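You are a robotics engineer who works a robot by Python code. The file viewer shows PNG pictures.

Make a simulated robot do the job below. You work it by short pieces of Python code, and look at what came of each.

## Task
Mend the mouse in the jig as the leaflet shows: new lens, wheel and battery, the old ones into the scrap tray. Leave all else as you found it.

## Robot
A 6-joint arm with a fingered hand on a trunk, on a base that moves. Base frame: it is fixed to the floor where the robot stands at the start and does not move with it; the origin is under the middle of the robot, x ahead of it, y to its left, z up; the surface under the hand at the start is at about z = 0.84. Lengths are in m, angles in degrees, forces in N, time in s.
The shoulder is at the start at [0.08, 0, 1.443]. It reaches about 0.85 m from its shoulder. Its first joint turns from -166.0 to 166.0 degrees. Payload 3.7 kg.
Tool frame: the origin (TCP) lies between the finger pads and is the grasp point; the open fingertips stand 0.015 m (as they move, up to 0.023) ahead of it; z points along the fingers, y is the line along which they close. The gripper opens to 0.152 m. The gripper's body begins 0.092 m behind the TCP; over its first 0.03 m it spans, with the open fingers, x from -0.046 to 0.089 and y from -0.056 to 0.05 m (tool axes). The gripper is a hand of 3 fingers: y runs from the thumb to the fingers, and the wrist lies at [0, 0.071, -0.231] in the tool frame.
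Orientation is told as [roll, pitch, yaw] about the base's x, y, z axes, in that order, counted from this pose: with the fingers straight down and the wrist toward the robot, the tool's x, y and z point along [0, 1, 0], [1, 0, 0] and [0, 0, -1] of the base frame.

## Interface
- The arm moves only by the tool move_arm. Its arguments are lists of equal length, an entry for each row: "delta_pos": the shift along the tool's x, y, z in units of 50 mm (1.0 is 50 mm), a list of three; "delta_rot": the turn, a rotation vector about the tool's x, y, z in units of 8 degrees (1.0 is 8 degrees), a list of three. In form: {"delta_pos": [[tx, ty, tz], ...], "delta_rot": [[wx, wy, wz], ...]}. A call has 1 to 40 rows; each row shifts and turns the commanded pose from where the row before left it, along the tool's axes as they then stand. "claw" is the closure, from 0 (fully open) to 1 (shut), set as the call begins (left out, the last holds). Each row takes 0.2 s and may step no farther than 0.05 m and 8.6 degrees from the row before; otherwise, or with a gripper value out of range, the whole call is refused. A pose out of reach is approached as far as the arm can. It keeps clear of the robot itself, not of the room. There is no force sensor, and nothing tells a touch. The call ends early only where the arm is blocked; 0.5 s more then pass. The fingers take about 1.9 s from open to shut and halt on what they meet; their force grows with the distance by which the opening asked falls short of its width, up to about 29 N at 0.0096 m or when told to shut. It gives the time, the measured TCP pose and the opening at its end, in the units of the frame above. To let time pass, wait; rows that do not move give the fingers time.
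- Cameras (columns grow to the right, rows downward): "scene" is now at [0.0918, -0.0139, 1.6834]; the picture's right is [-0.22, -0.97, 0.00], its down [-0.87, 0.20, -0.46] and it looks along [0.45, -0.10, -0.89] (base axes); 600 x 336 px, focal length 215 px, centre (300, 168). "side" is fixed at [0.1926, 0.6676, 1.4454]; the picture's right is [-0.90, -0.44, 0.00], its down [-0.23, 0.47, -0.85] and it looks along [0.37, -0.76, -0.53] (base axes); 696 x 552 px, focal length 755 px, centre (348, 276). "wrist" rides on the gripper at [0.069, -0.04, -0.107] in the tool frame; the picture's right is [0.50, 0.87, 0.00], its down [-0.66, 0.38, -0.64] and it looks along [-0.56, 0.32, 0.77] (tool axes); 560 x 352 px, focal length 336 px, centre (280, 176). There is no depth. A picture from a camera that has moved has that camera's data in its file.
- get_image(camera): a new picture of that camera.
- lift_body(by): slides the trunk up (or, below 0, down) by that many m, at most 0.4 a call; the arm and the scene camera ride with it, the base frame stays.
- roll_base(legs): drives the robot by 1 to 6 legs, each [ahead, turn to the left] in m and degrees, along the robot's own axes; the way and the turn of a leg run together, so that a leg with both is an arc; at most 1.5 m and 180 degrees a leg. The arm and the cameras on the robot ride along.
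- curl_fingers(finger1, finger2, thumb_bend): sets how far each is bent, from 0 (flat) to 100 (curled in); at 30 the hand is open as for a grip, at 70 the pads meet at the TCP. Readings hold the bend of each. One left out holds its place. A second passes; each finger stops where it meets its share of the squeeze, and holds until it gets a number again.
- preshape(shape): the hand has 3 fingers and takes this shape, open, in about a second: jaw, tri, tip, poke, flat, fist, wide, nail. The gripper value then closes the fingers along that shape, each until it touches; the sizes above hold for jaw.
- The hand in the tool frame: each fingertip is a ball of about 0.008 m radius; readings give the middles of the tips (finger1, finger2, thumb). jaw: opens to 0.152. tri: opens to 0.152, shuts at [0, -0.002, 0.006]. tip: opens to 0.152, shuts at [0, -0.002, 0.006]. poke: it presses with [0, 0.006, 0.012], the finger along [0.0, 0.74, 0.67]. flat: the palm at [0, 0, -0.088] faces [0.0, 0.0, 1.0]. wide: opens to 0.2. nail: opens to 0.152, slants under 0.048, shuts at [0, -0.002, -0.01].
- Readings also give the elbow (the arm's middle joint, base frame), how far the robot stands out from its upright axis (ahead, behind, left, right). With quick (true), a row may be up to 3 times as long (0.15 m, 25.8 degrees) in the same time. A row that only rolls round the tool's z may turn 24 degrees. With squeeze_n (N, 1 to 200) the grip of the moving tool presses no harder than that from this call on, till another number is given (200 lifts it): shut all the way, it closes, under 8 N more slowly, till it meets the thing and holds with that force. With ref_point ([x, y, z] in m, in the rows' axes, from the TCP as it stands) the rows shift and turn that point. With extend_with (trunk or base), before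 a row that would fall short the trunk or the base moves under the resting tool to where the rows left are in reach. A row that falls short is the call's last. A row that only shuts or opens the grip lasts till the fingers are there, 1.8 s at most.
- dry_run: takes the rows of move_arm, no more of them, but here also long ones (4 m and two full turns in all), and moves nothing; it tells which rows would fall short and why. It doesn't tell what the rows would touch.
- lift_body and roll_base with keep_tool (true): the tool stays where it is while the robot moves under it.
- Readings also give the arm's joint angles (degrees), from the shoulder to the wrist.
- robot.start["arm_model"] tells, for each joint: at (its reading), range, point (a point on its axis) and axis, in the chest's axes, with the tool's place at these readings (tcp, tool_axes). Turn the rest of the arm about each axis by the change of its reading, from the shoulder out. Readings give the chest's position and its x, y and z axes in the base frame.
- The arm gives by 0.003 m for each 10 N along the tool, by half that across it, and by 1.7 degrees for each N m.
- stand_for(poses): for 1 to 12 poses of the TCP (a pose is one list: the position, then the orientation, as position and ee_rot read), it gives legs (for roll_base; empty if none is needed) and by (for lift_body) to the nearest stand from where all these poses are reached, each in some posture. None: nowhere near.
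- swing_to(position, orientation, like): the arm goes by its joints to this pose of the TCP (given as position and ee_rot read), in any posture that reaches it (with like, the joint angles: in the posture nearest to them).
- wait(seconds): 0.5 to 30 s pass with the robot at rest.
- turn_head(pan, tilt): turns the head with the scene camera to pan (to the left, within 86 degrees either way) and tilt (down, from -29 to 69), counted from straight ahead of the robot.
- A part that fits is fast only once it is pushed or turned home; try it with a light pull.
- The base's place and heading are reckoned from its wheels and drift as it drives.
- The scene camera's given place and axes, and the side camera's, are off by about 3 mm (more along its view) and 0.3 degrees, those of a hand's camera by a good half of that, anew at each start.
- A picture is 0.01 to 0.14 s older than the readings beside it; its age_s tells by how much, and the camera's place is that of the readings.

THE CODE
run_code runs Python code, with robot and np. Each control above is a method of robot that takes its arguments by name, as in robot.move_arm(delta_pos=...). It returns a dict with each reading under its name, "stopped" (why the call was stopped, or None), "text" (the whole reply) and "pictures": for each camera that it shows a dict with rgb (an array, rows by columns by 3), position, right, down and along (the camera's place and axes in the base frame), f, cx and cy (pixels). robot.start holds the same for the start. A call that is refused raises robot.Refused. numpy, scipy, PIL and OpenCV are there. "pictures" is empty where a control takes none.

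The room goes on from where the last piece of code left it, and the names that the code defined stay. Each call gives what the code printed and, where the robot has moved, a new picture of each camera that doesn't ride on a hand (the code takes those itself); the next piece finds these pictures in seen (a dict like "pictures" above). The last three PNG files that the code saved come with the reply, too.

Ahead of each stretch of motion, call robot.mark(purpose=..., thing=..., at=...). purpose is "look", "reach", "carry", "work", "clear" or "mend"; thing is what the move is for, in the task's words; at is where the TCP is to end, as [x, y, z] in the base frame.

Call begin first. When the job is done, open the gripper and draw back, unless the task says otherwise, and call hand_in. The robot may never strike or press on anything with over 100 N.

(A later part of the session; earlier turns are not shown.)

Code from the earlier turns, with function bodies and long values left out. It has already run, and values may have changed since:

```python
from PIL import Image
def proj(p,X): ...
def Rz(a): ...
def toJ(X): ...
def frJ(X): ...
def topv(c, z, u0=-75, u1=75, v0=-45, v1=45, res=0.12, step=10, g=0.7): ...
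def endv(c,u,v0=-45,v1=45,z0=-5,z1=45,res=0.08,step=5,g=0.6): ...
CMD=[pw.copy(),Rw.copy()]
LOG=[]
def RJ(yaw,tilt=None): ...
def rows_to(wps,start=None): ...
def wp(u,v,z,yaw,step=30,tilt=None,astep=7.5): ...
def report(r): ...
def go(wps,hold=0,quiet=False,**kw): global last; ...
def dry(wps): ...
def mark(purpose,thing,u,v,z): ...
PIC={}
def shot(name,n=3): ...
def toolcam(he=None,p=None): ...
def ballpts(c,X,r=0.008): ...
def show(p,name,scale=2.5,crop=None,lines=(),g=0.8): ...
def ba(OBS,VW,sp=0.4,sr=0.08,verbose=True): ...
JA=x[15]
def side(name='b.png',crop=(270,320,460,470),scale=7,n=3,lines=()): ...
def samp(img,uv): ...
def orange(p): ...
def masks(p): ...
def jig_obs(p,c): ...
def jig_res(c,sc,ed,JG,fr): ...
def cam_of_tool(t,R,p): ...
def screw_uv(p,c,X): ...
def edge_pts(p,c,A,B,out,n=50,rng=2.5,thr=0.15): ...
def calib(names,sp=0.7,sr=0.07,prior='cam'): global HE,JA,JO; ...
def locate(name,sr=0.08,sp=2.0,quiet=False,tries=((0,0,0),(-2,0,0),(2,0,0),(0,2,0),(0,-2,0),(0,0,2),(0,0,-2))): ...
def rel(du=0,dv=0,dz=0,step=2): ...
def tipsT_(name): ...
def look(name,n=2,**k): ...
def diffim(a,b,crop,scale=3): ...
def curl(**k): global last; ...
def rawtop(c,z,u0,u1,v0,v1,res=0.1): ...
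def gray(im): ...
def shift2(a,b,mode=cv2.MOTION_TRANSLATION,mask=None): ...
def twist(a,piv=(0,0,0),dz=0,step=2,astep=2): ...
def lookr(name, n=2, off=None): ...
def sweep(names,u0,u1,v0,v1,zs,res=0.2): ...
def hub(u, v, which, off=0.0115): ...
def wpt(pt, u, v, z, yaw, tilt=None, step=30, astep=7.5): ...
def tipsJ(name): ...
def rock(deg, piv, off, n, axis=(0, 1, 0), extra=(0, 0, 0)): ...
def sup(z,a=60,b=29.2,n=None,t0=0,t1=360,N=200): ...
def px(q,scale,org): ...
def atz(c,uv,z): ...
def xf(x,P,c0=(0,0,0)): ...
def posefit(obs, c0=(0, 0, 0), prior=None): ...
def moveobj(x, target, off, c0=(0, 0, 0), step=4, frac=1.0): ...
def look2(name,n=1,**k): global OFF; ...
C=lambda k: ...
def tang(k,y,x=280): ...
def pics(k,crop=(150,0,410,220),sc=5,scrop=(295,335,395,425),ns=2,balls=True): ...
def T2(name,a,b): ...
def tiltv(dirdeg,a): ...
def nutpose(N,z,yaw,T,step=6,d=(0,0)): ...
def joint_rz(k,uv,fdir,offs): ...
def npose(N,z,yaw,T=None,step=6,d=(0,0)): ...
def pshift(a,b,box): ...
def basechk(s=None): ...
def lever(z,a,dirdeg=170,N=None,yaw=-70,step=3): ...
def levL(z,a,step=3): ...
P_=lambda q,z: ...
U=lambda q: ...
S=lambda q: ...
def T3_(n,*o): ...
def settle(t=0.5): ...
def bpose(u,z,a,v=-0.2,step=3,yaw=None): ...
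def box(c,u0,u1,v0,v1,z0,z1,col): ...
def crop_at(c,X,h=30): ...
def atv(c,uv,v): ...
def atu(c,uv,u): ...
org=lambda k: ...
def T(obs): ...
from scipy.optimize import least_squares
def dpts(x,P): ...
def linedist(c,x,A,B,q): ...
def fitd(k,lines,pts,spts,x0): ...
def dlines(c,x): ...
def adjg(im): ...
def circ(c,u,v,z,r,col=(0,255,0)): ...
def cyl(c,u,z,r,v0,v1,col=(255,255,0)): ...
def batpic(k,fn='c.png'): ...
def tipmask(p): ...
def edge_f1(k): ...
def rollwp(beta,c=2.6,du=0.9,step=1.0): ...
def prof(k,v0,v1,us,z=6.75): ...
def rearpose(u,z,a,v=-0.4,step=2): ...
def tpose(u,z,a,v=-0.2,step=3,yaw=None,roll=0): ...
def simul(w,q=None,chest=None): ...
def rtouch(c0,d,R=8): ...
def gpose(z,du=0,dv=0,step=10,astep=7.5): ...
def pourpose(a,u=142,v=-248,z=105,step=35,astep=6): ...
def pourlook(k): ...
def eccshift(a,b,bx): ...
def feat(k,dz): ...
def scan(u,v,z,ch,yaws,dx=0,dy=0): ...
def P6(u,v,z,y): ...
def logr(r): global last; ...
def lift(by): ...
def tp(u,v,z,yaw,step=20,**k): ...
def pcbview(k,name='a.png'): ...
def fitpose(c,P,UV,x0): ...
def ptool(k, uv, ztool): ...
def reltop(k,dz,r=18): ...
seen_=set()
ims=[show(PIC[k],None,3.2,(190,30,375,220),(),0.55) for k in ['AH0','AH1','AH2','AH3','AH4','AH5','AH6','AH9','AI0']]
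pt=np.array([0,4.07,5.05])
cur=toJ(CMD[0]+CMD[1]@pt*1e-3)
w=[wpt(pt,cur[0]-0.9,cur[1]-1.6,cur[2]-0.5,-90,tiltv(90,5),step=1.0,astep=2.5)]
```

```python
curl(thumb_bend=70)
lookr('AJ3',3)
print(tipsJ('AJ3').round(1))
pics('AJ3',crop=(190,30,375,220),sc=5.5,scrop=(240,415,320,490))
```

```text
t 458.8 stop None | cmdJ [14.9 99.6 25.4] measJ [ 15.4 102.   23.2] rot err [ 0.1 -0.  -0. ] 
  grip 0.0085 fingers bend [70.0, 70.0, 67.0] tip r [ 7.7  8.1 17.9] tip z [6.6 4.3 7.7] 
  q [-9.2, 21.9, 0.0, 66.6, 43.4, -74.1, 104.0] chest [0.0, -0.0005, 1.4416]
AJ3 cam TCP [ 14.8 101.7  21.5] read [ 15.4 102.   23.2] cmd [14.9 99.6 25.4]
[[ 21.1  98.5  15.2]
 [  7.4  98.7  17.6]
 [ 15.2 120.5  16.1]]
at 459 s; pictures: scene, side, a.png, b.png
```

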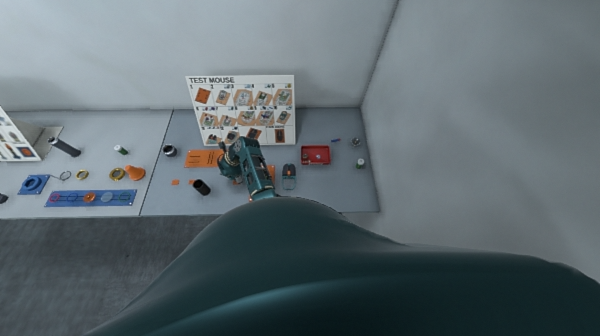

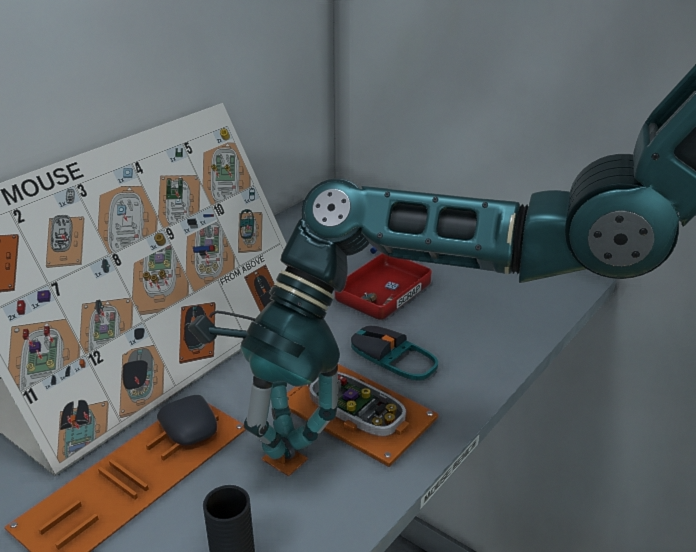

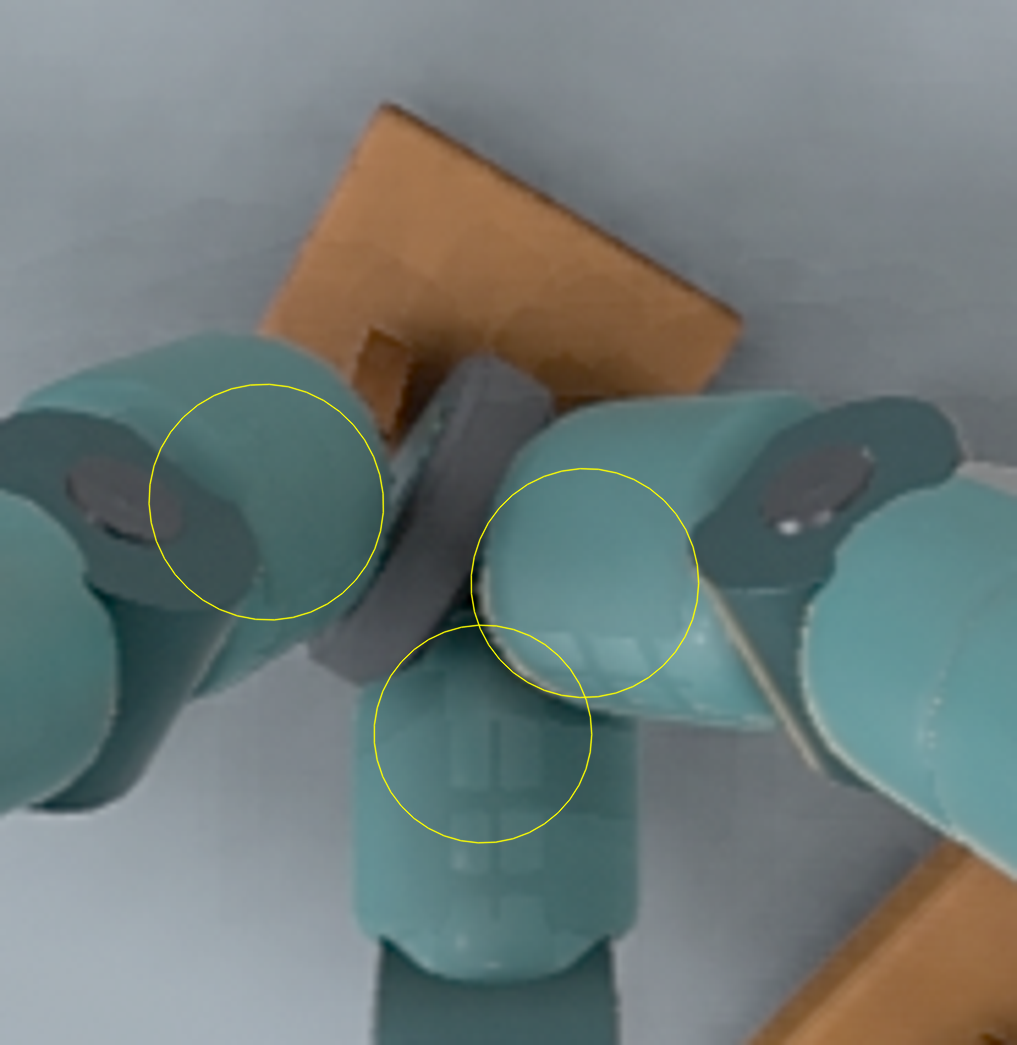

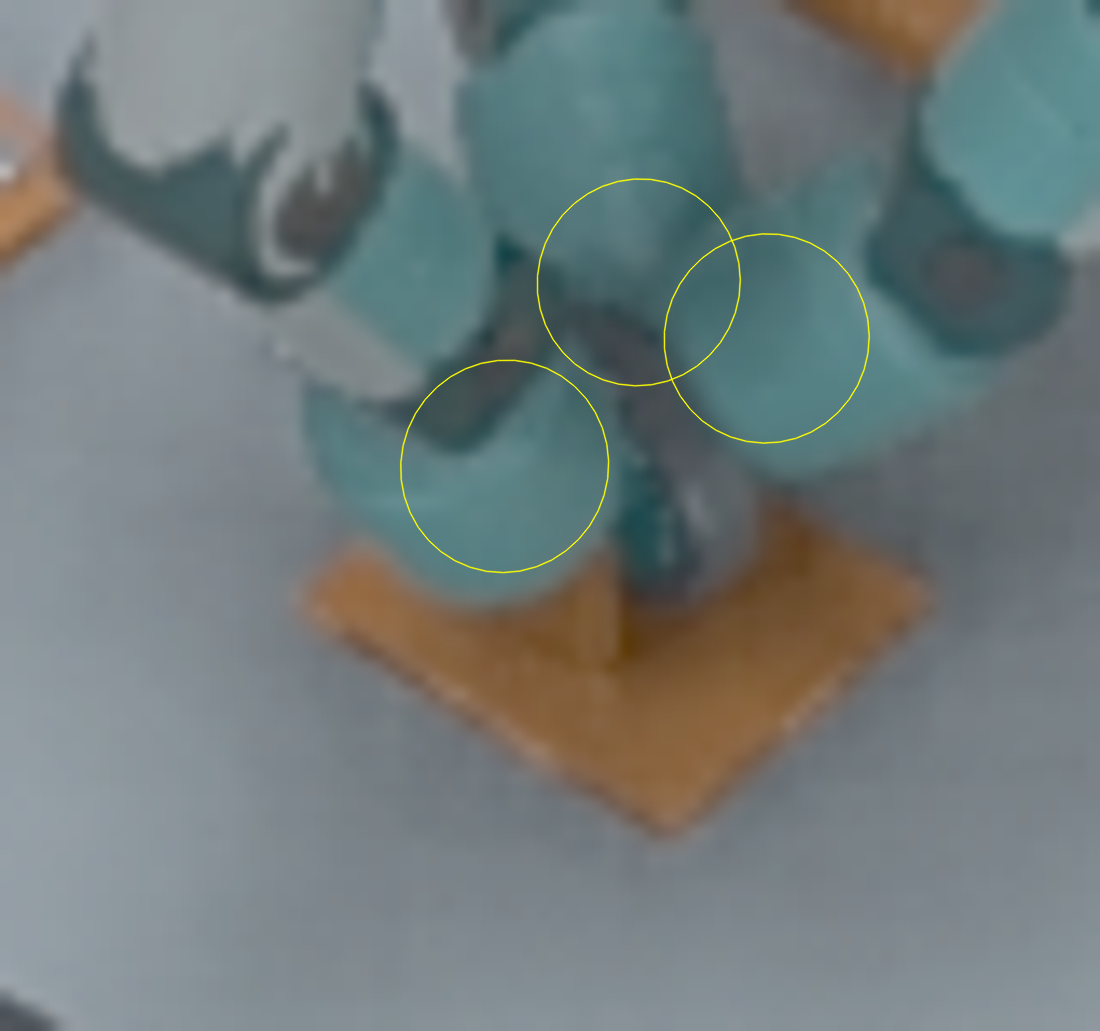

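```python
mark('carry','new wheel',35.6,-5.5,30)
go([rel(dz=4,step=2),rel(dz=11,step=3.5)],hold=1)
lookr('AJ4',3)
print(tipsJ('AJ4').round(1))
pics('AJ4',crop=(190,30,375,220),sc=5.5,scrop=(240,415,320,490),balls=False)
```

```text
t 459.9 stop None | cmdJ [14.9 99.6 36.4] measJ [ 14.9 101.2  33.4] rot err [ 0.1 -0.1 -0. ] 
  grip 0.0085 fingers bend [70.0, 70.0, 67.0] tip r [ 7.7  7.3 17.9] tip z [6.6 5.5 7.7] 
  q [-9.3, 21.4, 0.0, 69.6, 42.9, -76.0, 105.8] chest [0.0, -0.0004, 1.4416]
AJ4 cam TCP [ 14.6 102.1  33.4] read [ 14.9 101.2  33.4] cmd [14.9 99.6 36.4]
[[ 20.7  98.3  26.3]
 [  8.1  98.2  27.4]
 [ 14.8 120.3  27.1]]
at 460 s; pictures: scene, side, a.png, b.png
```

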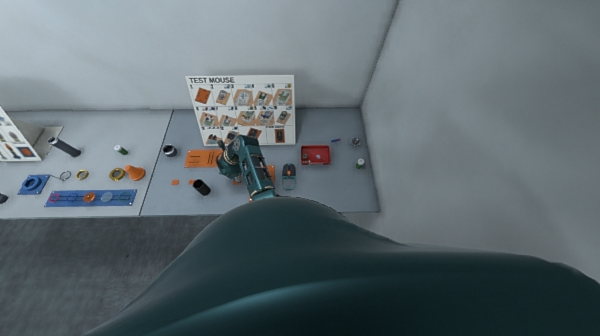

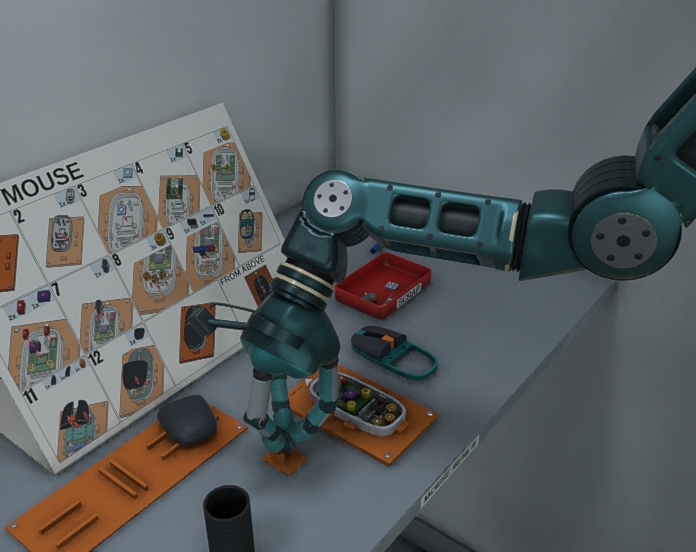

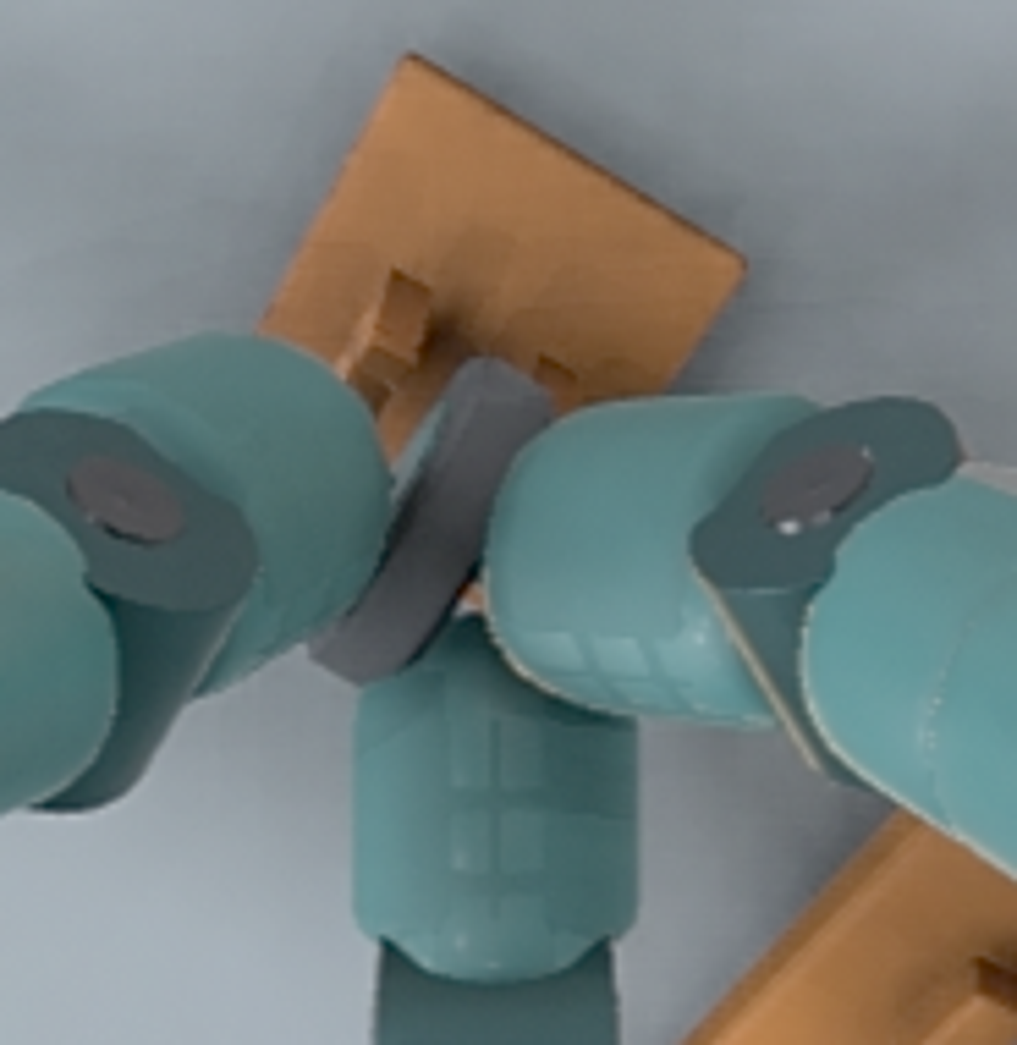

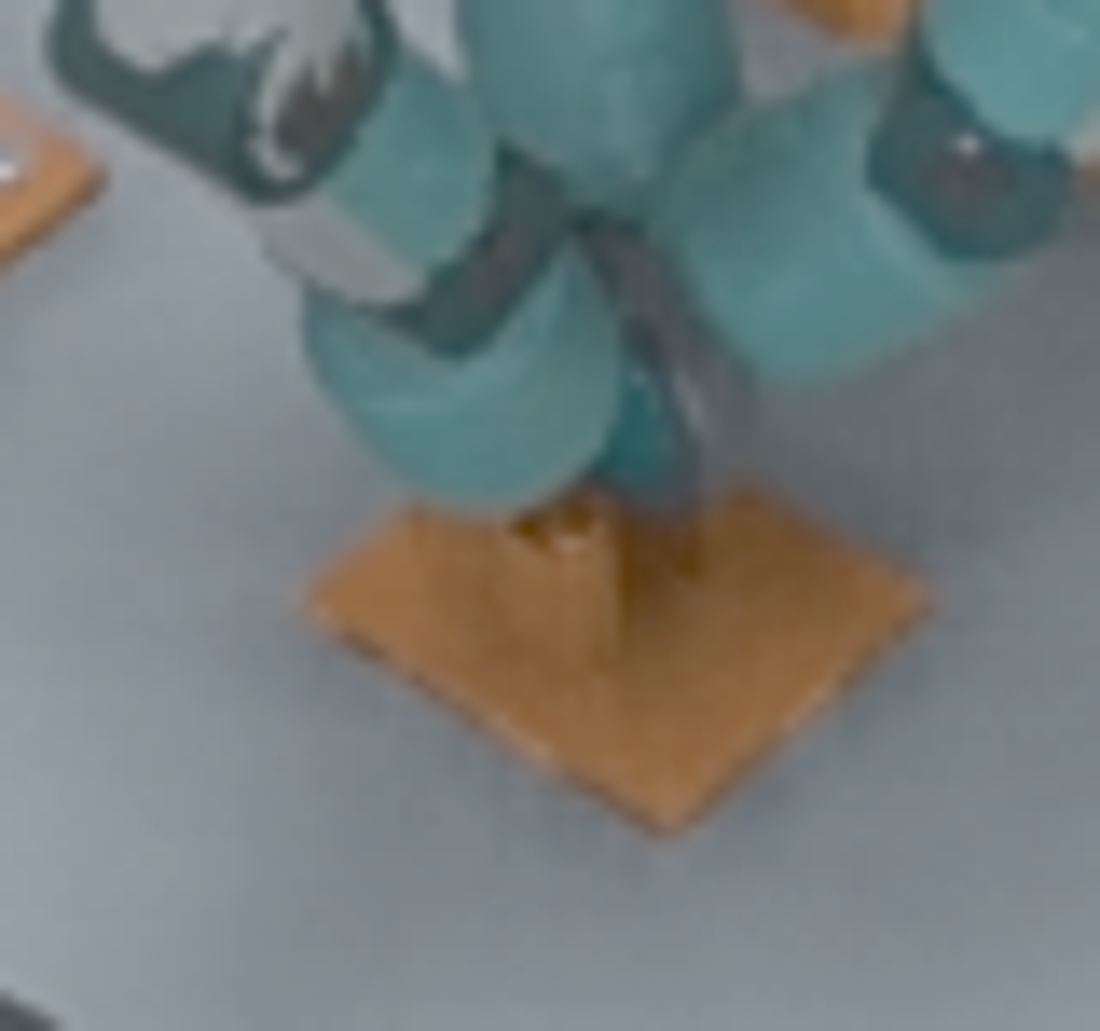

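```python
def wheel_lines(c,ctr,ax,R_=13,w=3.5):
    # ctr, ax in base frame
    ax=ax/np.linalg.norm(ax);e1=np.cross(ax,[0,0,1.]);e1/=np.linalg.norm(e1);e2=np.cross(ax,e1)
    a=np.linspace(0,2*np.pi,90)[:,None];L=[]
    for s in (-1,1):
        L.append((proj(c,ctr+ax*s*w*1e-3+R_*1e-3*(np.cos(a)*e1+np.sin(a)*e2)),(255,255,0) if s>0 else (255,0,255)))
        L.append((proj(c,ctr+ax*s*9.15e-3+2e-3*(np.cos(a)*e1+np.sin(a)*e2)),(0,255,0)))
    return L
Av=Rz(JA)[:,1]
ims=[]
for k in ['AH5','AI0','AJ3']:
    ims.append(show(PIC[k],None,6.5,(235,80,325,175),wheel_lines(C(k),frJ([16,109.9,7.7]),Av),0.5))
ims2=[show(PIC[k],None,6.5,(235,80,325,175),(),0.5) for k in ['AH5','AI0','AJ4']]
Image.fromarray(np.vstack([np.hstack(ims),np.hstack(ims2)])).save('a.png')
```

```text
at 460 s; pictures: a.png
```

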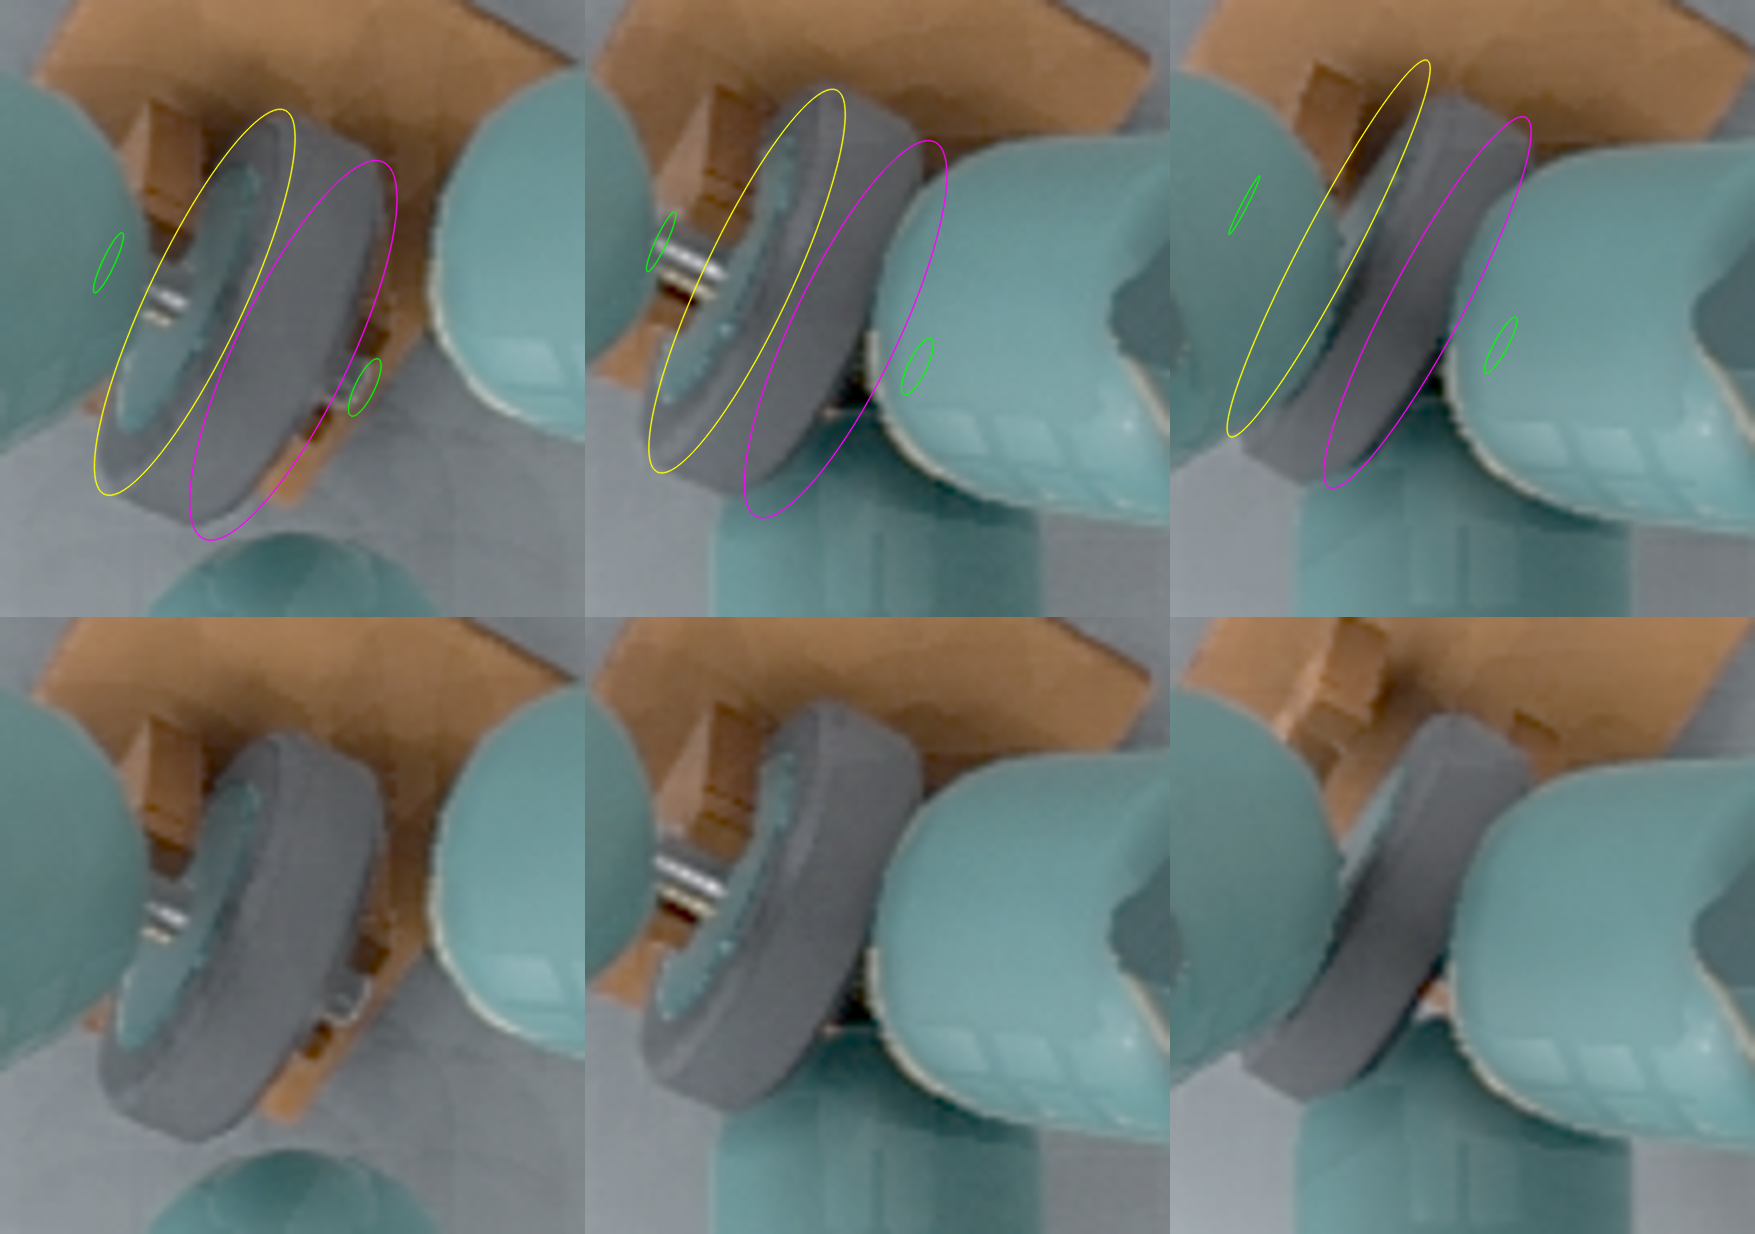

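```python
def extremes(c,ctr,ax,R_,w):
    ax=ax/np.linalg.norm(ax);e1=np.cross(ax,[0,0,1.]);e1/=np.linalg.norm(e1);e2=np.cross(ax,e1)
    a=np.linspace(0,2*np.pi,1440)[:,None];out=[]
    d=np.array([0.5,-0.866])
    for s in (1,-1):
        q=proj(c,ctr+ax*s*w*1e-3+R_*1e-3*(np.cos(a)*e1+np.sin(a)*e2))
        out+= [q[np.argmax(q@d)],q[np.argmin(q@d)]]
    return np.array(out)
def px(x,y,col): return [235+(x-585*col)/6.5,80+(y-617)/6.5]
obs={'AH5':[px(285,733,0),px(112,1108,0),px(368,777,0),px(195,1141,0)],
     'AI0':[px(830,701,1),px(652,1074,1),px(912,745,1),px(735,1111,1)],
     'AJ3':[px(1452,713,2),px(1243,1062,2),px(1526,757,2),px(1312,1101,2)]}
for k in obs:
    def f(x): return (extremes(C(k),frJ([x[0],x[1],7.7]),Rz(JA)@np.array([-np.sin(x[4]),np.cos(x[4]),0]),x[2],x[3])-np.array(obs[k])).ravel()
    s=least_squares(f,[16,110,12.5,3,0],diff_step=None,x_scale=[1,1,1,1,.05],jac='3-point',method='trf') if False else None
    from scipy.optimize import minimize
    s=minimize(lambda x:(f(x*[1,1,1,1,.05])**2).sum(),[16,110,12.5,3,0.1],method='Nelder-Mead',options=dict(xatol=1e-3,fatol=1e-4,maxiter=4000,initial_simplex=np.array([16,110,12.5,3,0.1])+np.vstack([np.zeros(5),np.eye(5)])))
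    x=s.x*[1,1,1,1,.05];print(k,x[:4].round(2),np.degrees(x[4]).round(1),np.sqrt(s.fun/8).round(2))
    t,R=PIC[k]['tool'];WT=R.T@(frJ([x[0],x[1],7.7])-t)*1e3;print('  in tool',WT.round(2))
ims=[topv(C(k),17.5,22,50,-14,14,res=0.045,step=2,g=0.6) for k in ['AH8','O3','AH1']]
Image.fromarray(np.hstack(ims)[:,:1866]).resize((1755,585)).save('a.png')
```

```text
AH5 [ 16.1  110.23  12.59   2.91] 0.7 0.14
  in tool [ 0.46 -3.79 13.25]
AI0 [ 16.49 111.16  12.67   2.91] -0.1 0.03
  in tool [ 0.29 -6.78 14.82]
AJ3 [ 15.26 109.14  12.6    2.6 ] -3.9 0.23
  in tool [ 0.69 -5.81 15.04]
at 460 s; pictures: a.png
```

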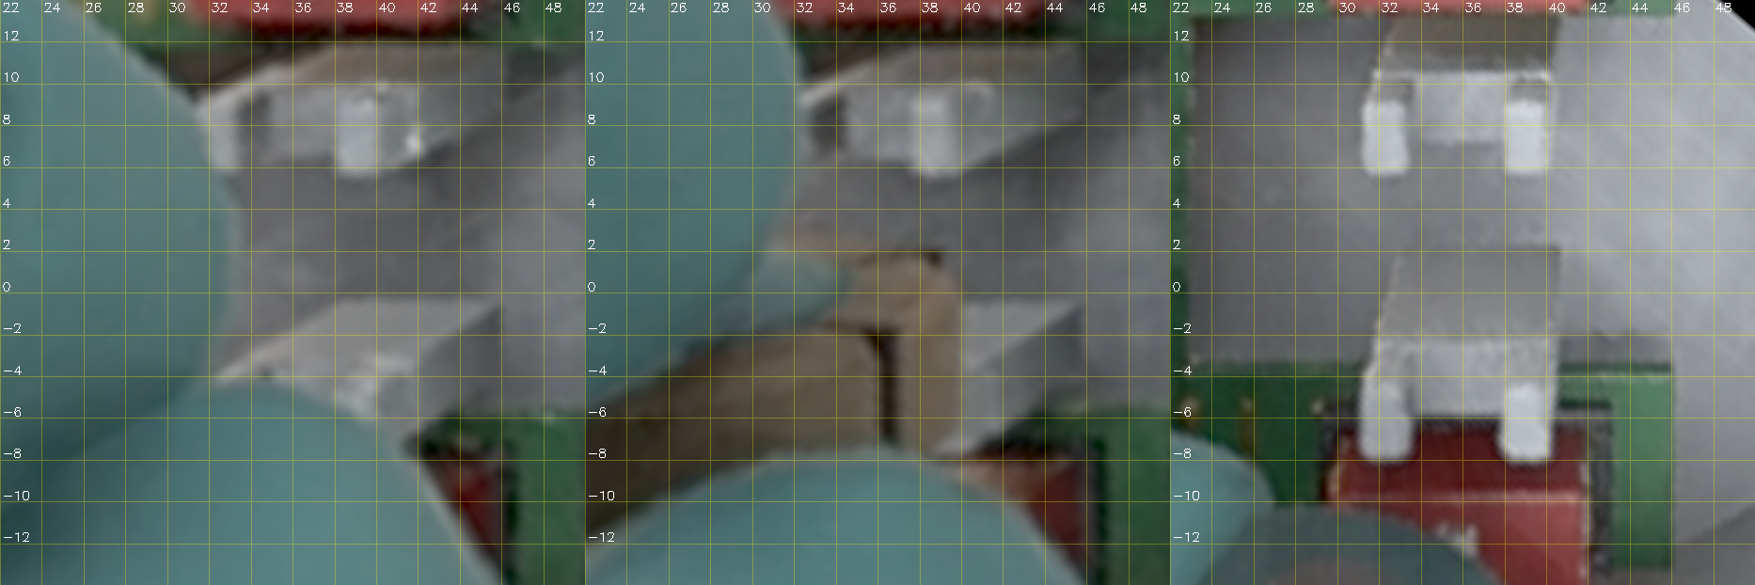

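```python
WT=np.array([0.9,-5.95,15.4]);TW=tiltv(90,5)
OF=np.array([-0.8,2.4,-3.3])
def ww(u,v,z,step=10,yaw=-90,tilt=None): return wpt(WT,u-OF[0],v-OF[1],z-OF[2],yaw,TW if tilt is None else tilt,step=step)
print(toJ(CMD[0]+CMD[1]@WT*1e-3)+OF)
w=[ww(16.5,108,26,step=8),ww(18,100,34,step=12),ww(21,85,38,step=16),ww(32,22,38,step=22),ww(35,7,37,step=16),ww(35.65,1.5,35,step=7),ww(35.65,0.55,32,step=4)]
dry(w)
go(w,hold=1)
look2('AJ5',3)
pics('AJ5',crop=(190,30,375,220),sc=5.5,scrop=(300,350,400,440),balls=False)
```

```text
[ 15.     109.3139  18.3127]
9 rows: every row is in reach
fingertips at the last pose, as now bent (base frame): [[0.517, 0.041, 0.891], [0.504, 0.044, 0.892], [0.515, 0.064, 0.891]]
t 462.0 stop None | cmdJ [35.6 -9.1 50.1] measJ [36.6 -7.4 45.5] rot err [ 0.1 -0.  -0. ] 
  grip 0.0085 fingers bend [70.0, 70.0, 67.0] tip r [ 7.7  7.3 17.9] tip z [6.6 5.5 7.7] 
  q [6.0, 20.2, 0.0, 74.3, 44.9, -89.2, 97.3] chest [0.0001, -0.0005, 1.4416]
AJ5 cmd [35.6 -9.1 50.1] true [34.24 -6.17 45.95] true-cmd [-1.31  2.95 -4.17] rot [ 0.03  0.   -0.03] n 1 101 rms 0.26
[[40.7, -9.7, 39.0], [28.1, -9.8, 40.1], [34.9, 12.3, 39.8]]
[[40.7, -9.7, 39.0], [28.1, -9.8, 40.1], [34.9, 12.3, 39.8]]
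at 462 s; pictures: scene, side, a.png, b.png
```

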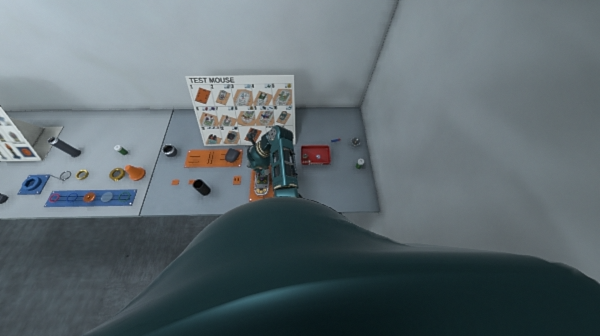

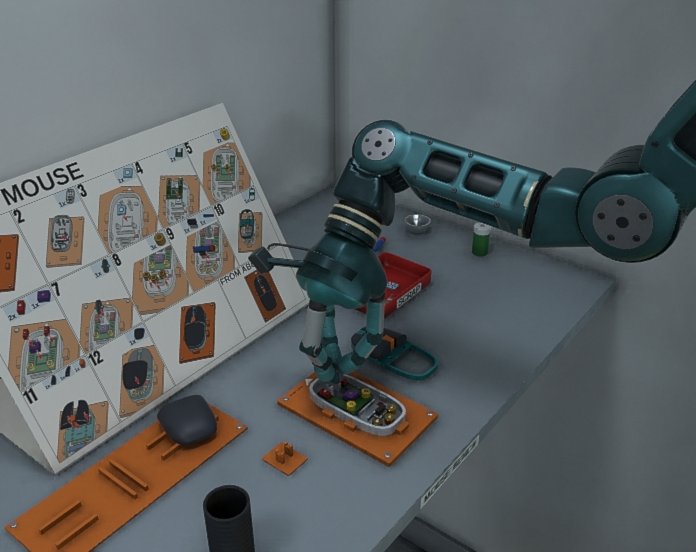

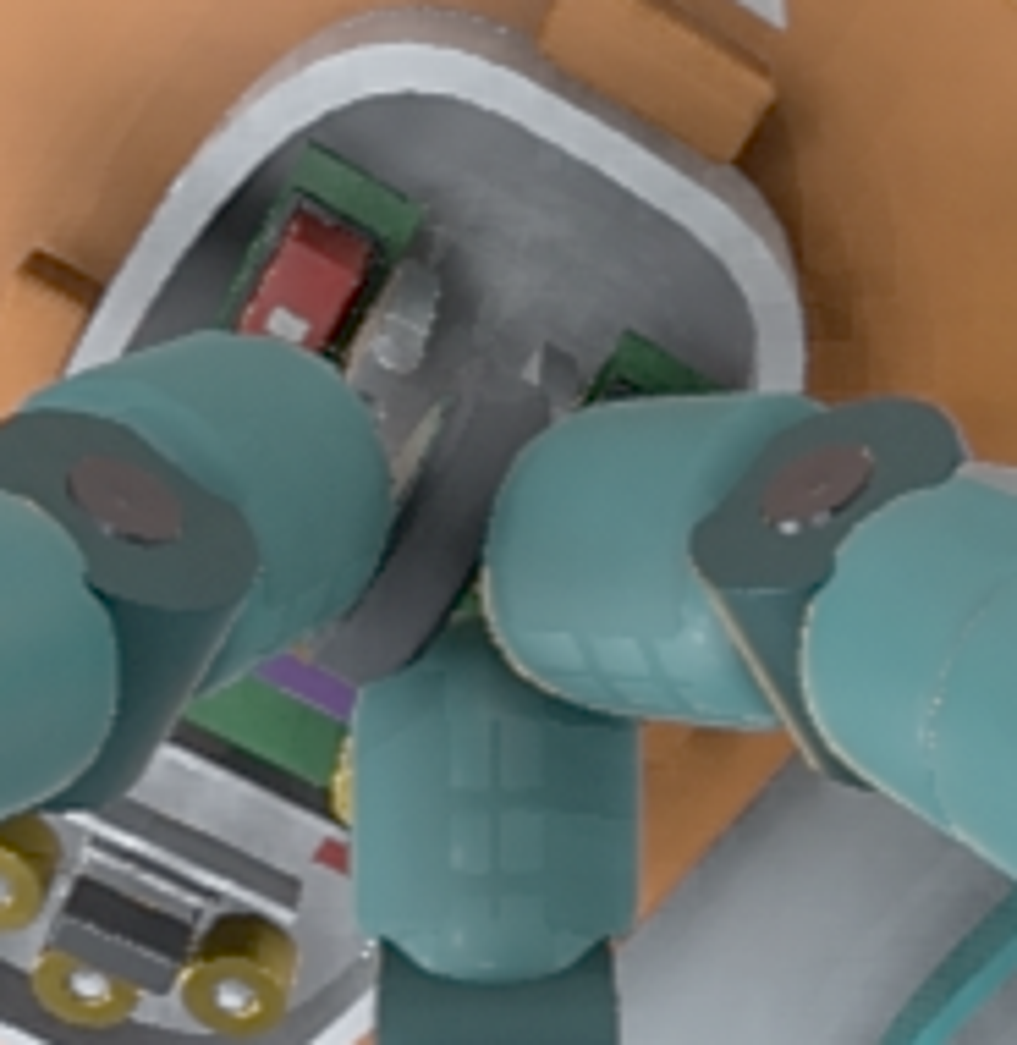

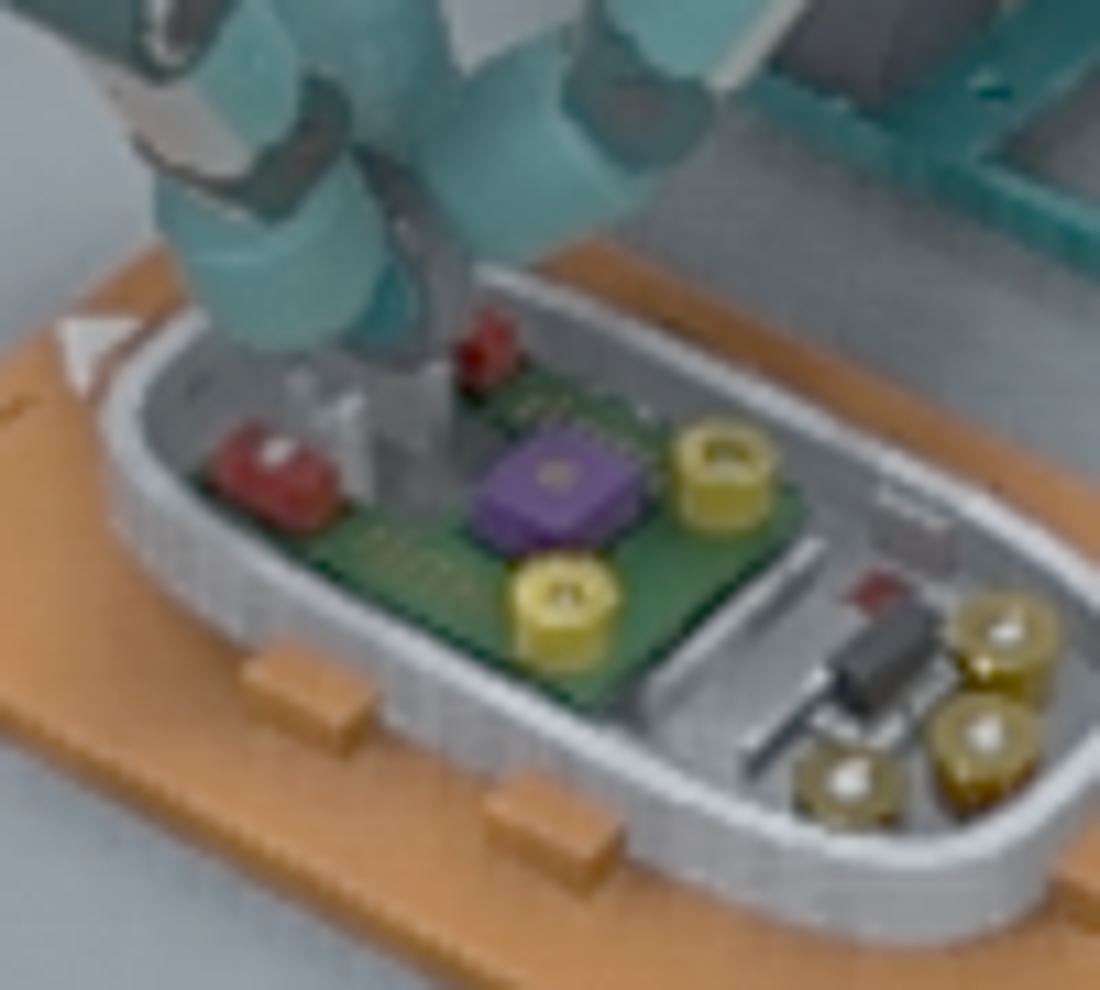

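```python
t,R=PIC['AJ5']['tool'];print('axle',toJ(t+R@WT*1e-3).round(2), 'alt',toJ(t+R@np.array([0.69,-5.81,15.04])*1e-3).round(2))
ims=[topv(C(k),17.5,22,50,-14,14,res=0.045,step=2,g=0.6) for k in ['AJ5','AH8','O1']]
Image.fromarray(np.hstack(ims)[:,:1866]).resize((1755,585)).save('a.png')
ims=[topv(C(k),14.3,20,60,-10,28,res=0.065,step=2,g=0.6) for k in ['AJ5','AH8','AH1']]
Image.fromarray(np.hstack(ims)).resize((1755,555)).save('b.png')
```

```text
axle [35.15  1.1  31.13] alt [34.94  0.93 31.48]
at 462 s; pictures: a.png, b.png
```

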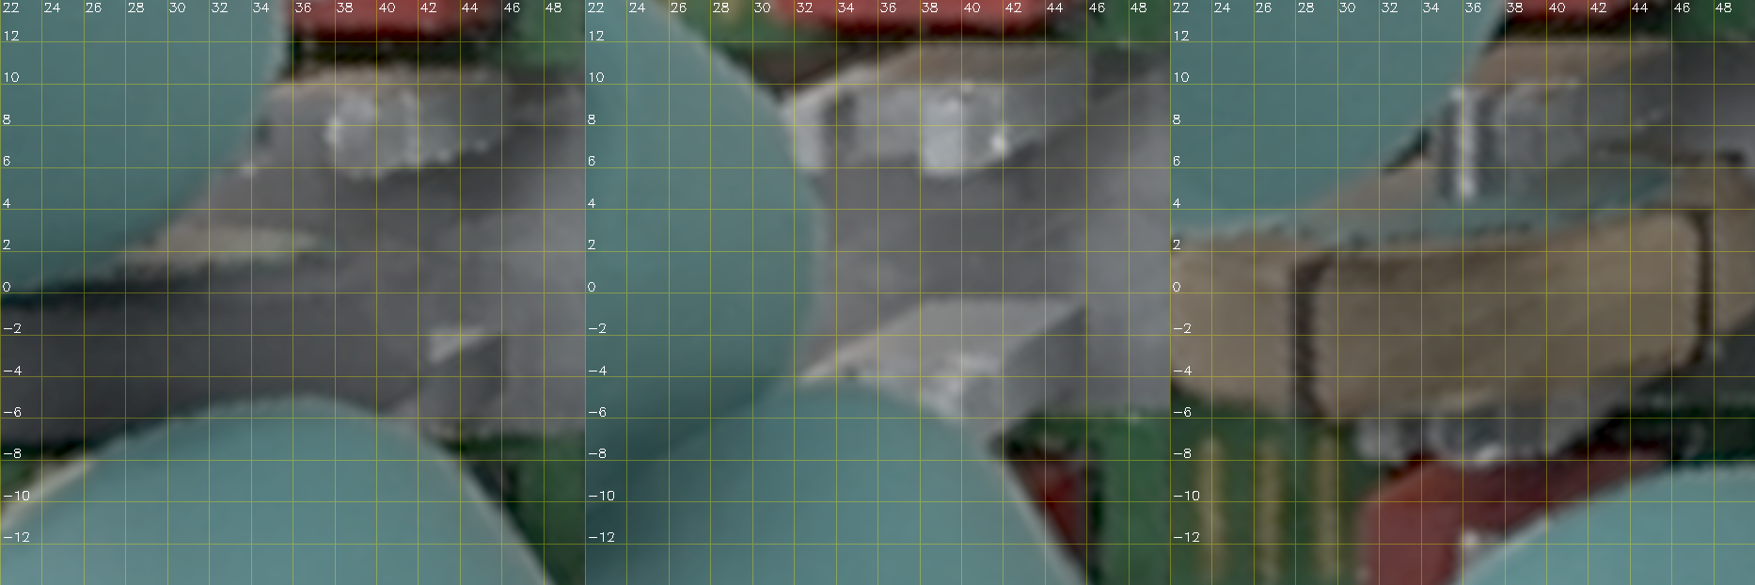

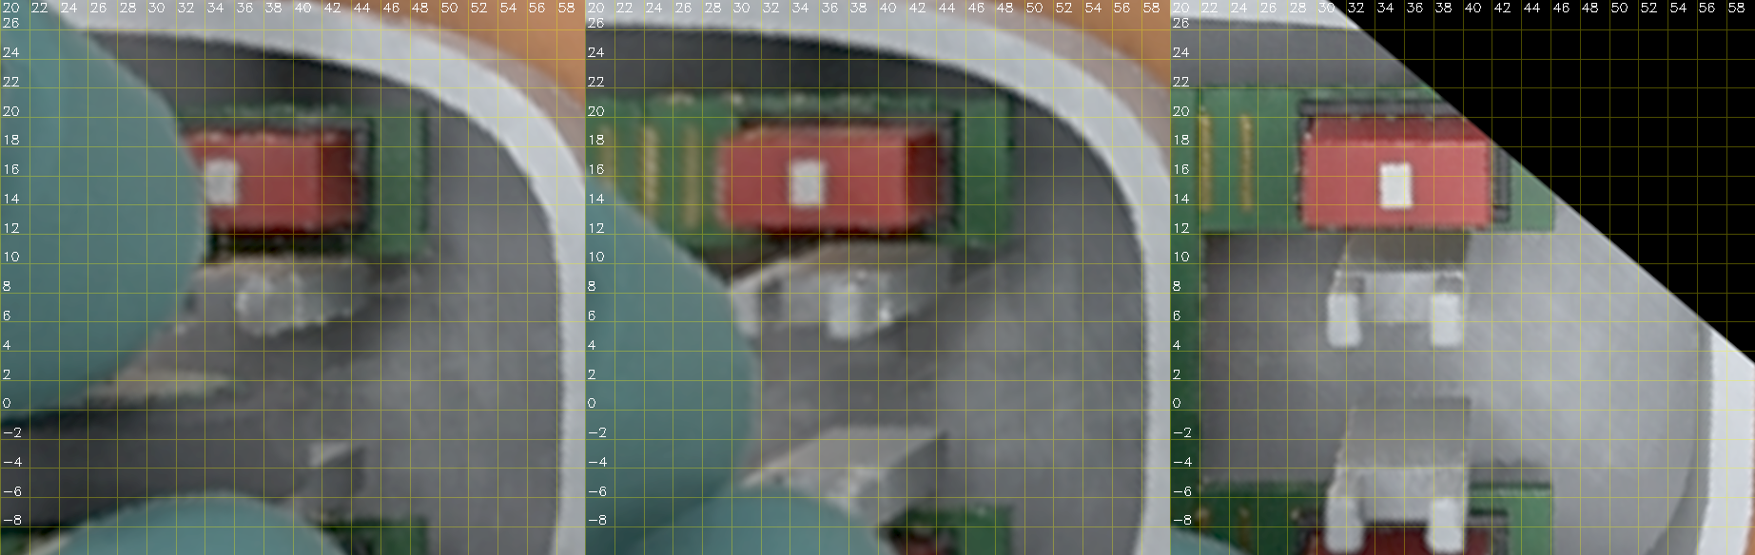

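```python
go([rel(0.5,-0.4,-6,step=6),rel(0.5,-0.4,-10.3,step=2.2)],hold=1)
look2('AJ6',3)
t,R=PIC['AJ6']['tool'];print('axle',toJ(t+R@WT*1e-3).round(2))
pics('AJ6',crop=(190,30,375,220),sc=5.5,scrop=(300,350,400,440),balls=False)
```

```text
t 463.1 stop None | cmdJ [36.1 -9.5 39.8] measJ [37.2 -7.  37.1] rot err [ 0.1 -0.  -0. ] 
  grip 0.0085 fingers bend [70.0, 70.0, 67.0] tip r [ 7.7  7.3 17.9] tip z [6.6 5.5 7.7] 
  q [6.0, 20.5, 0.0, 71.7, 44.9, -87.5, 95.6] chest [0.0, -0.0005, 1.4416]
AJ6 cmd [36.1 -9.5 39.8] true [35.29 -6.63 36.12] true-cmd [-0.76  2.89 -3.7 ] rot [ 0.01 -0.11 -0.04] n 1 102 rms 0.2
[[41.8, -10.1, 29.2], [29.2, -10.2, 30.3], [35.9, 11.9, 30.0]]
[[41.8, -10.1, 29.2], [29.2, -10.2, 30.3], [35.9, 11.9, 30.0]]
axle [36.22  0.64 21.3 ]
at 463 s; pictures: scene, side, a.png, b.png
```

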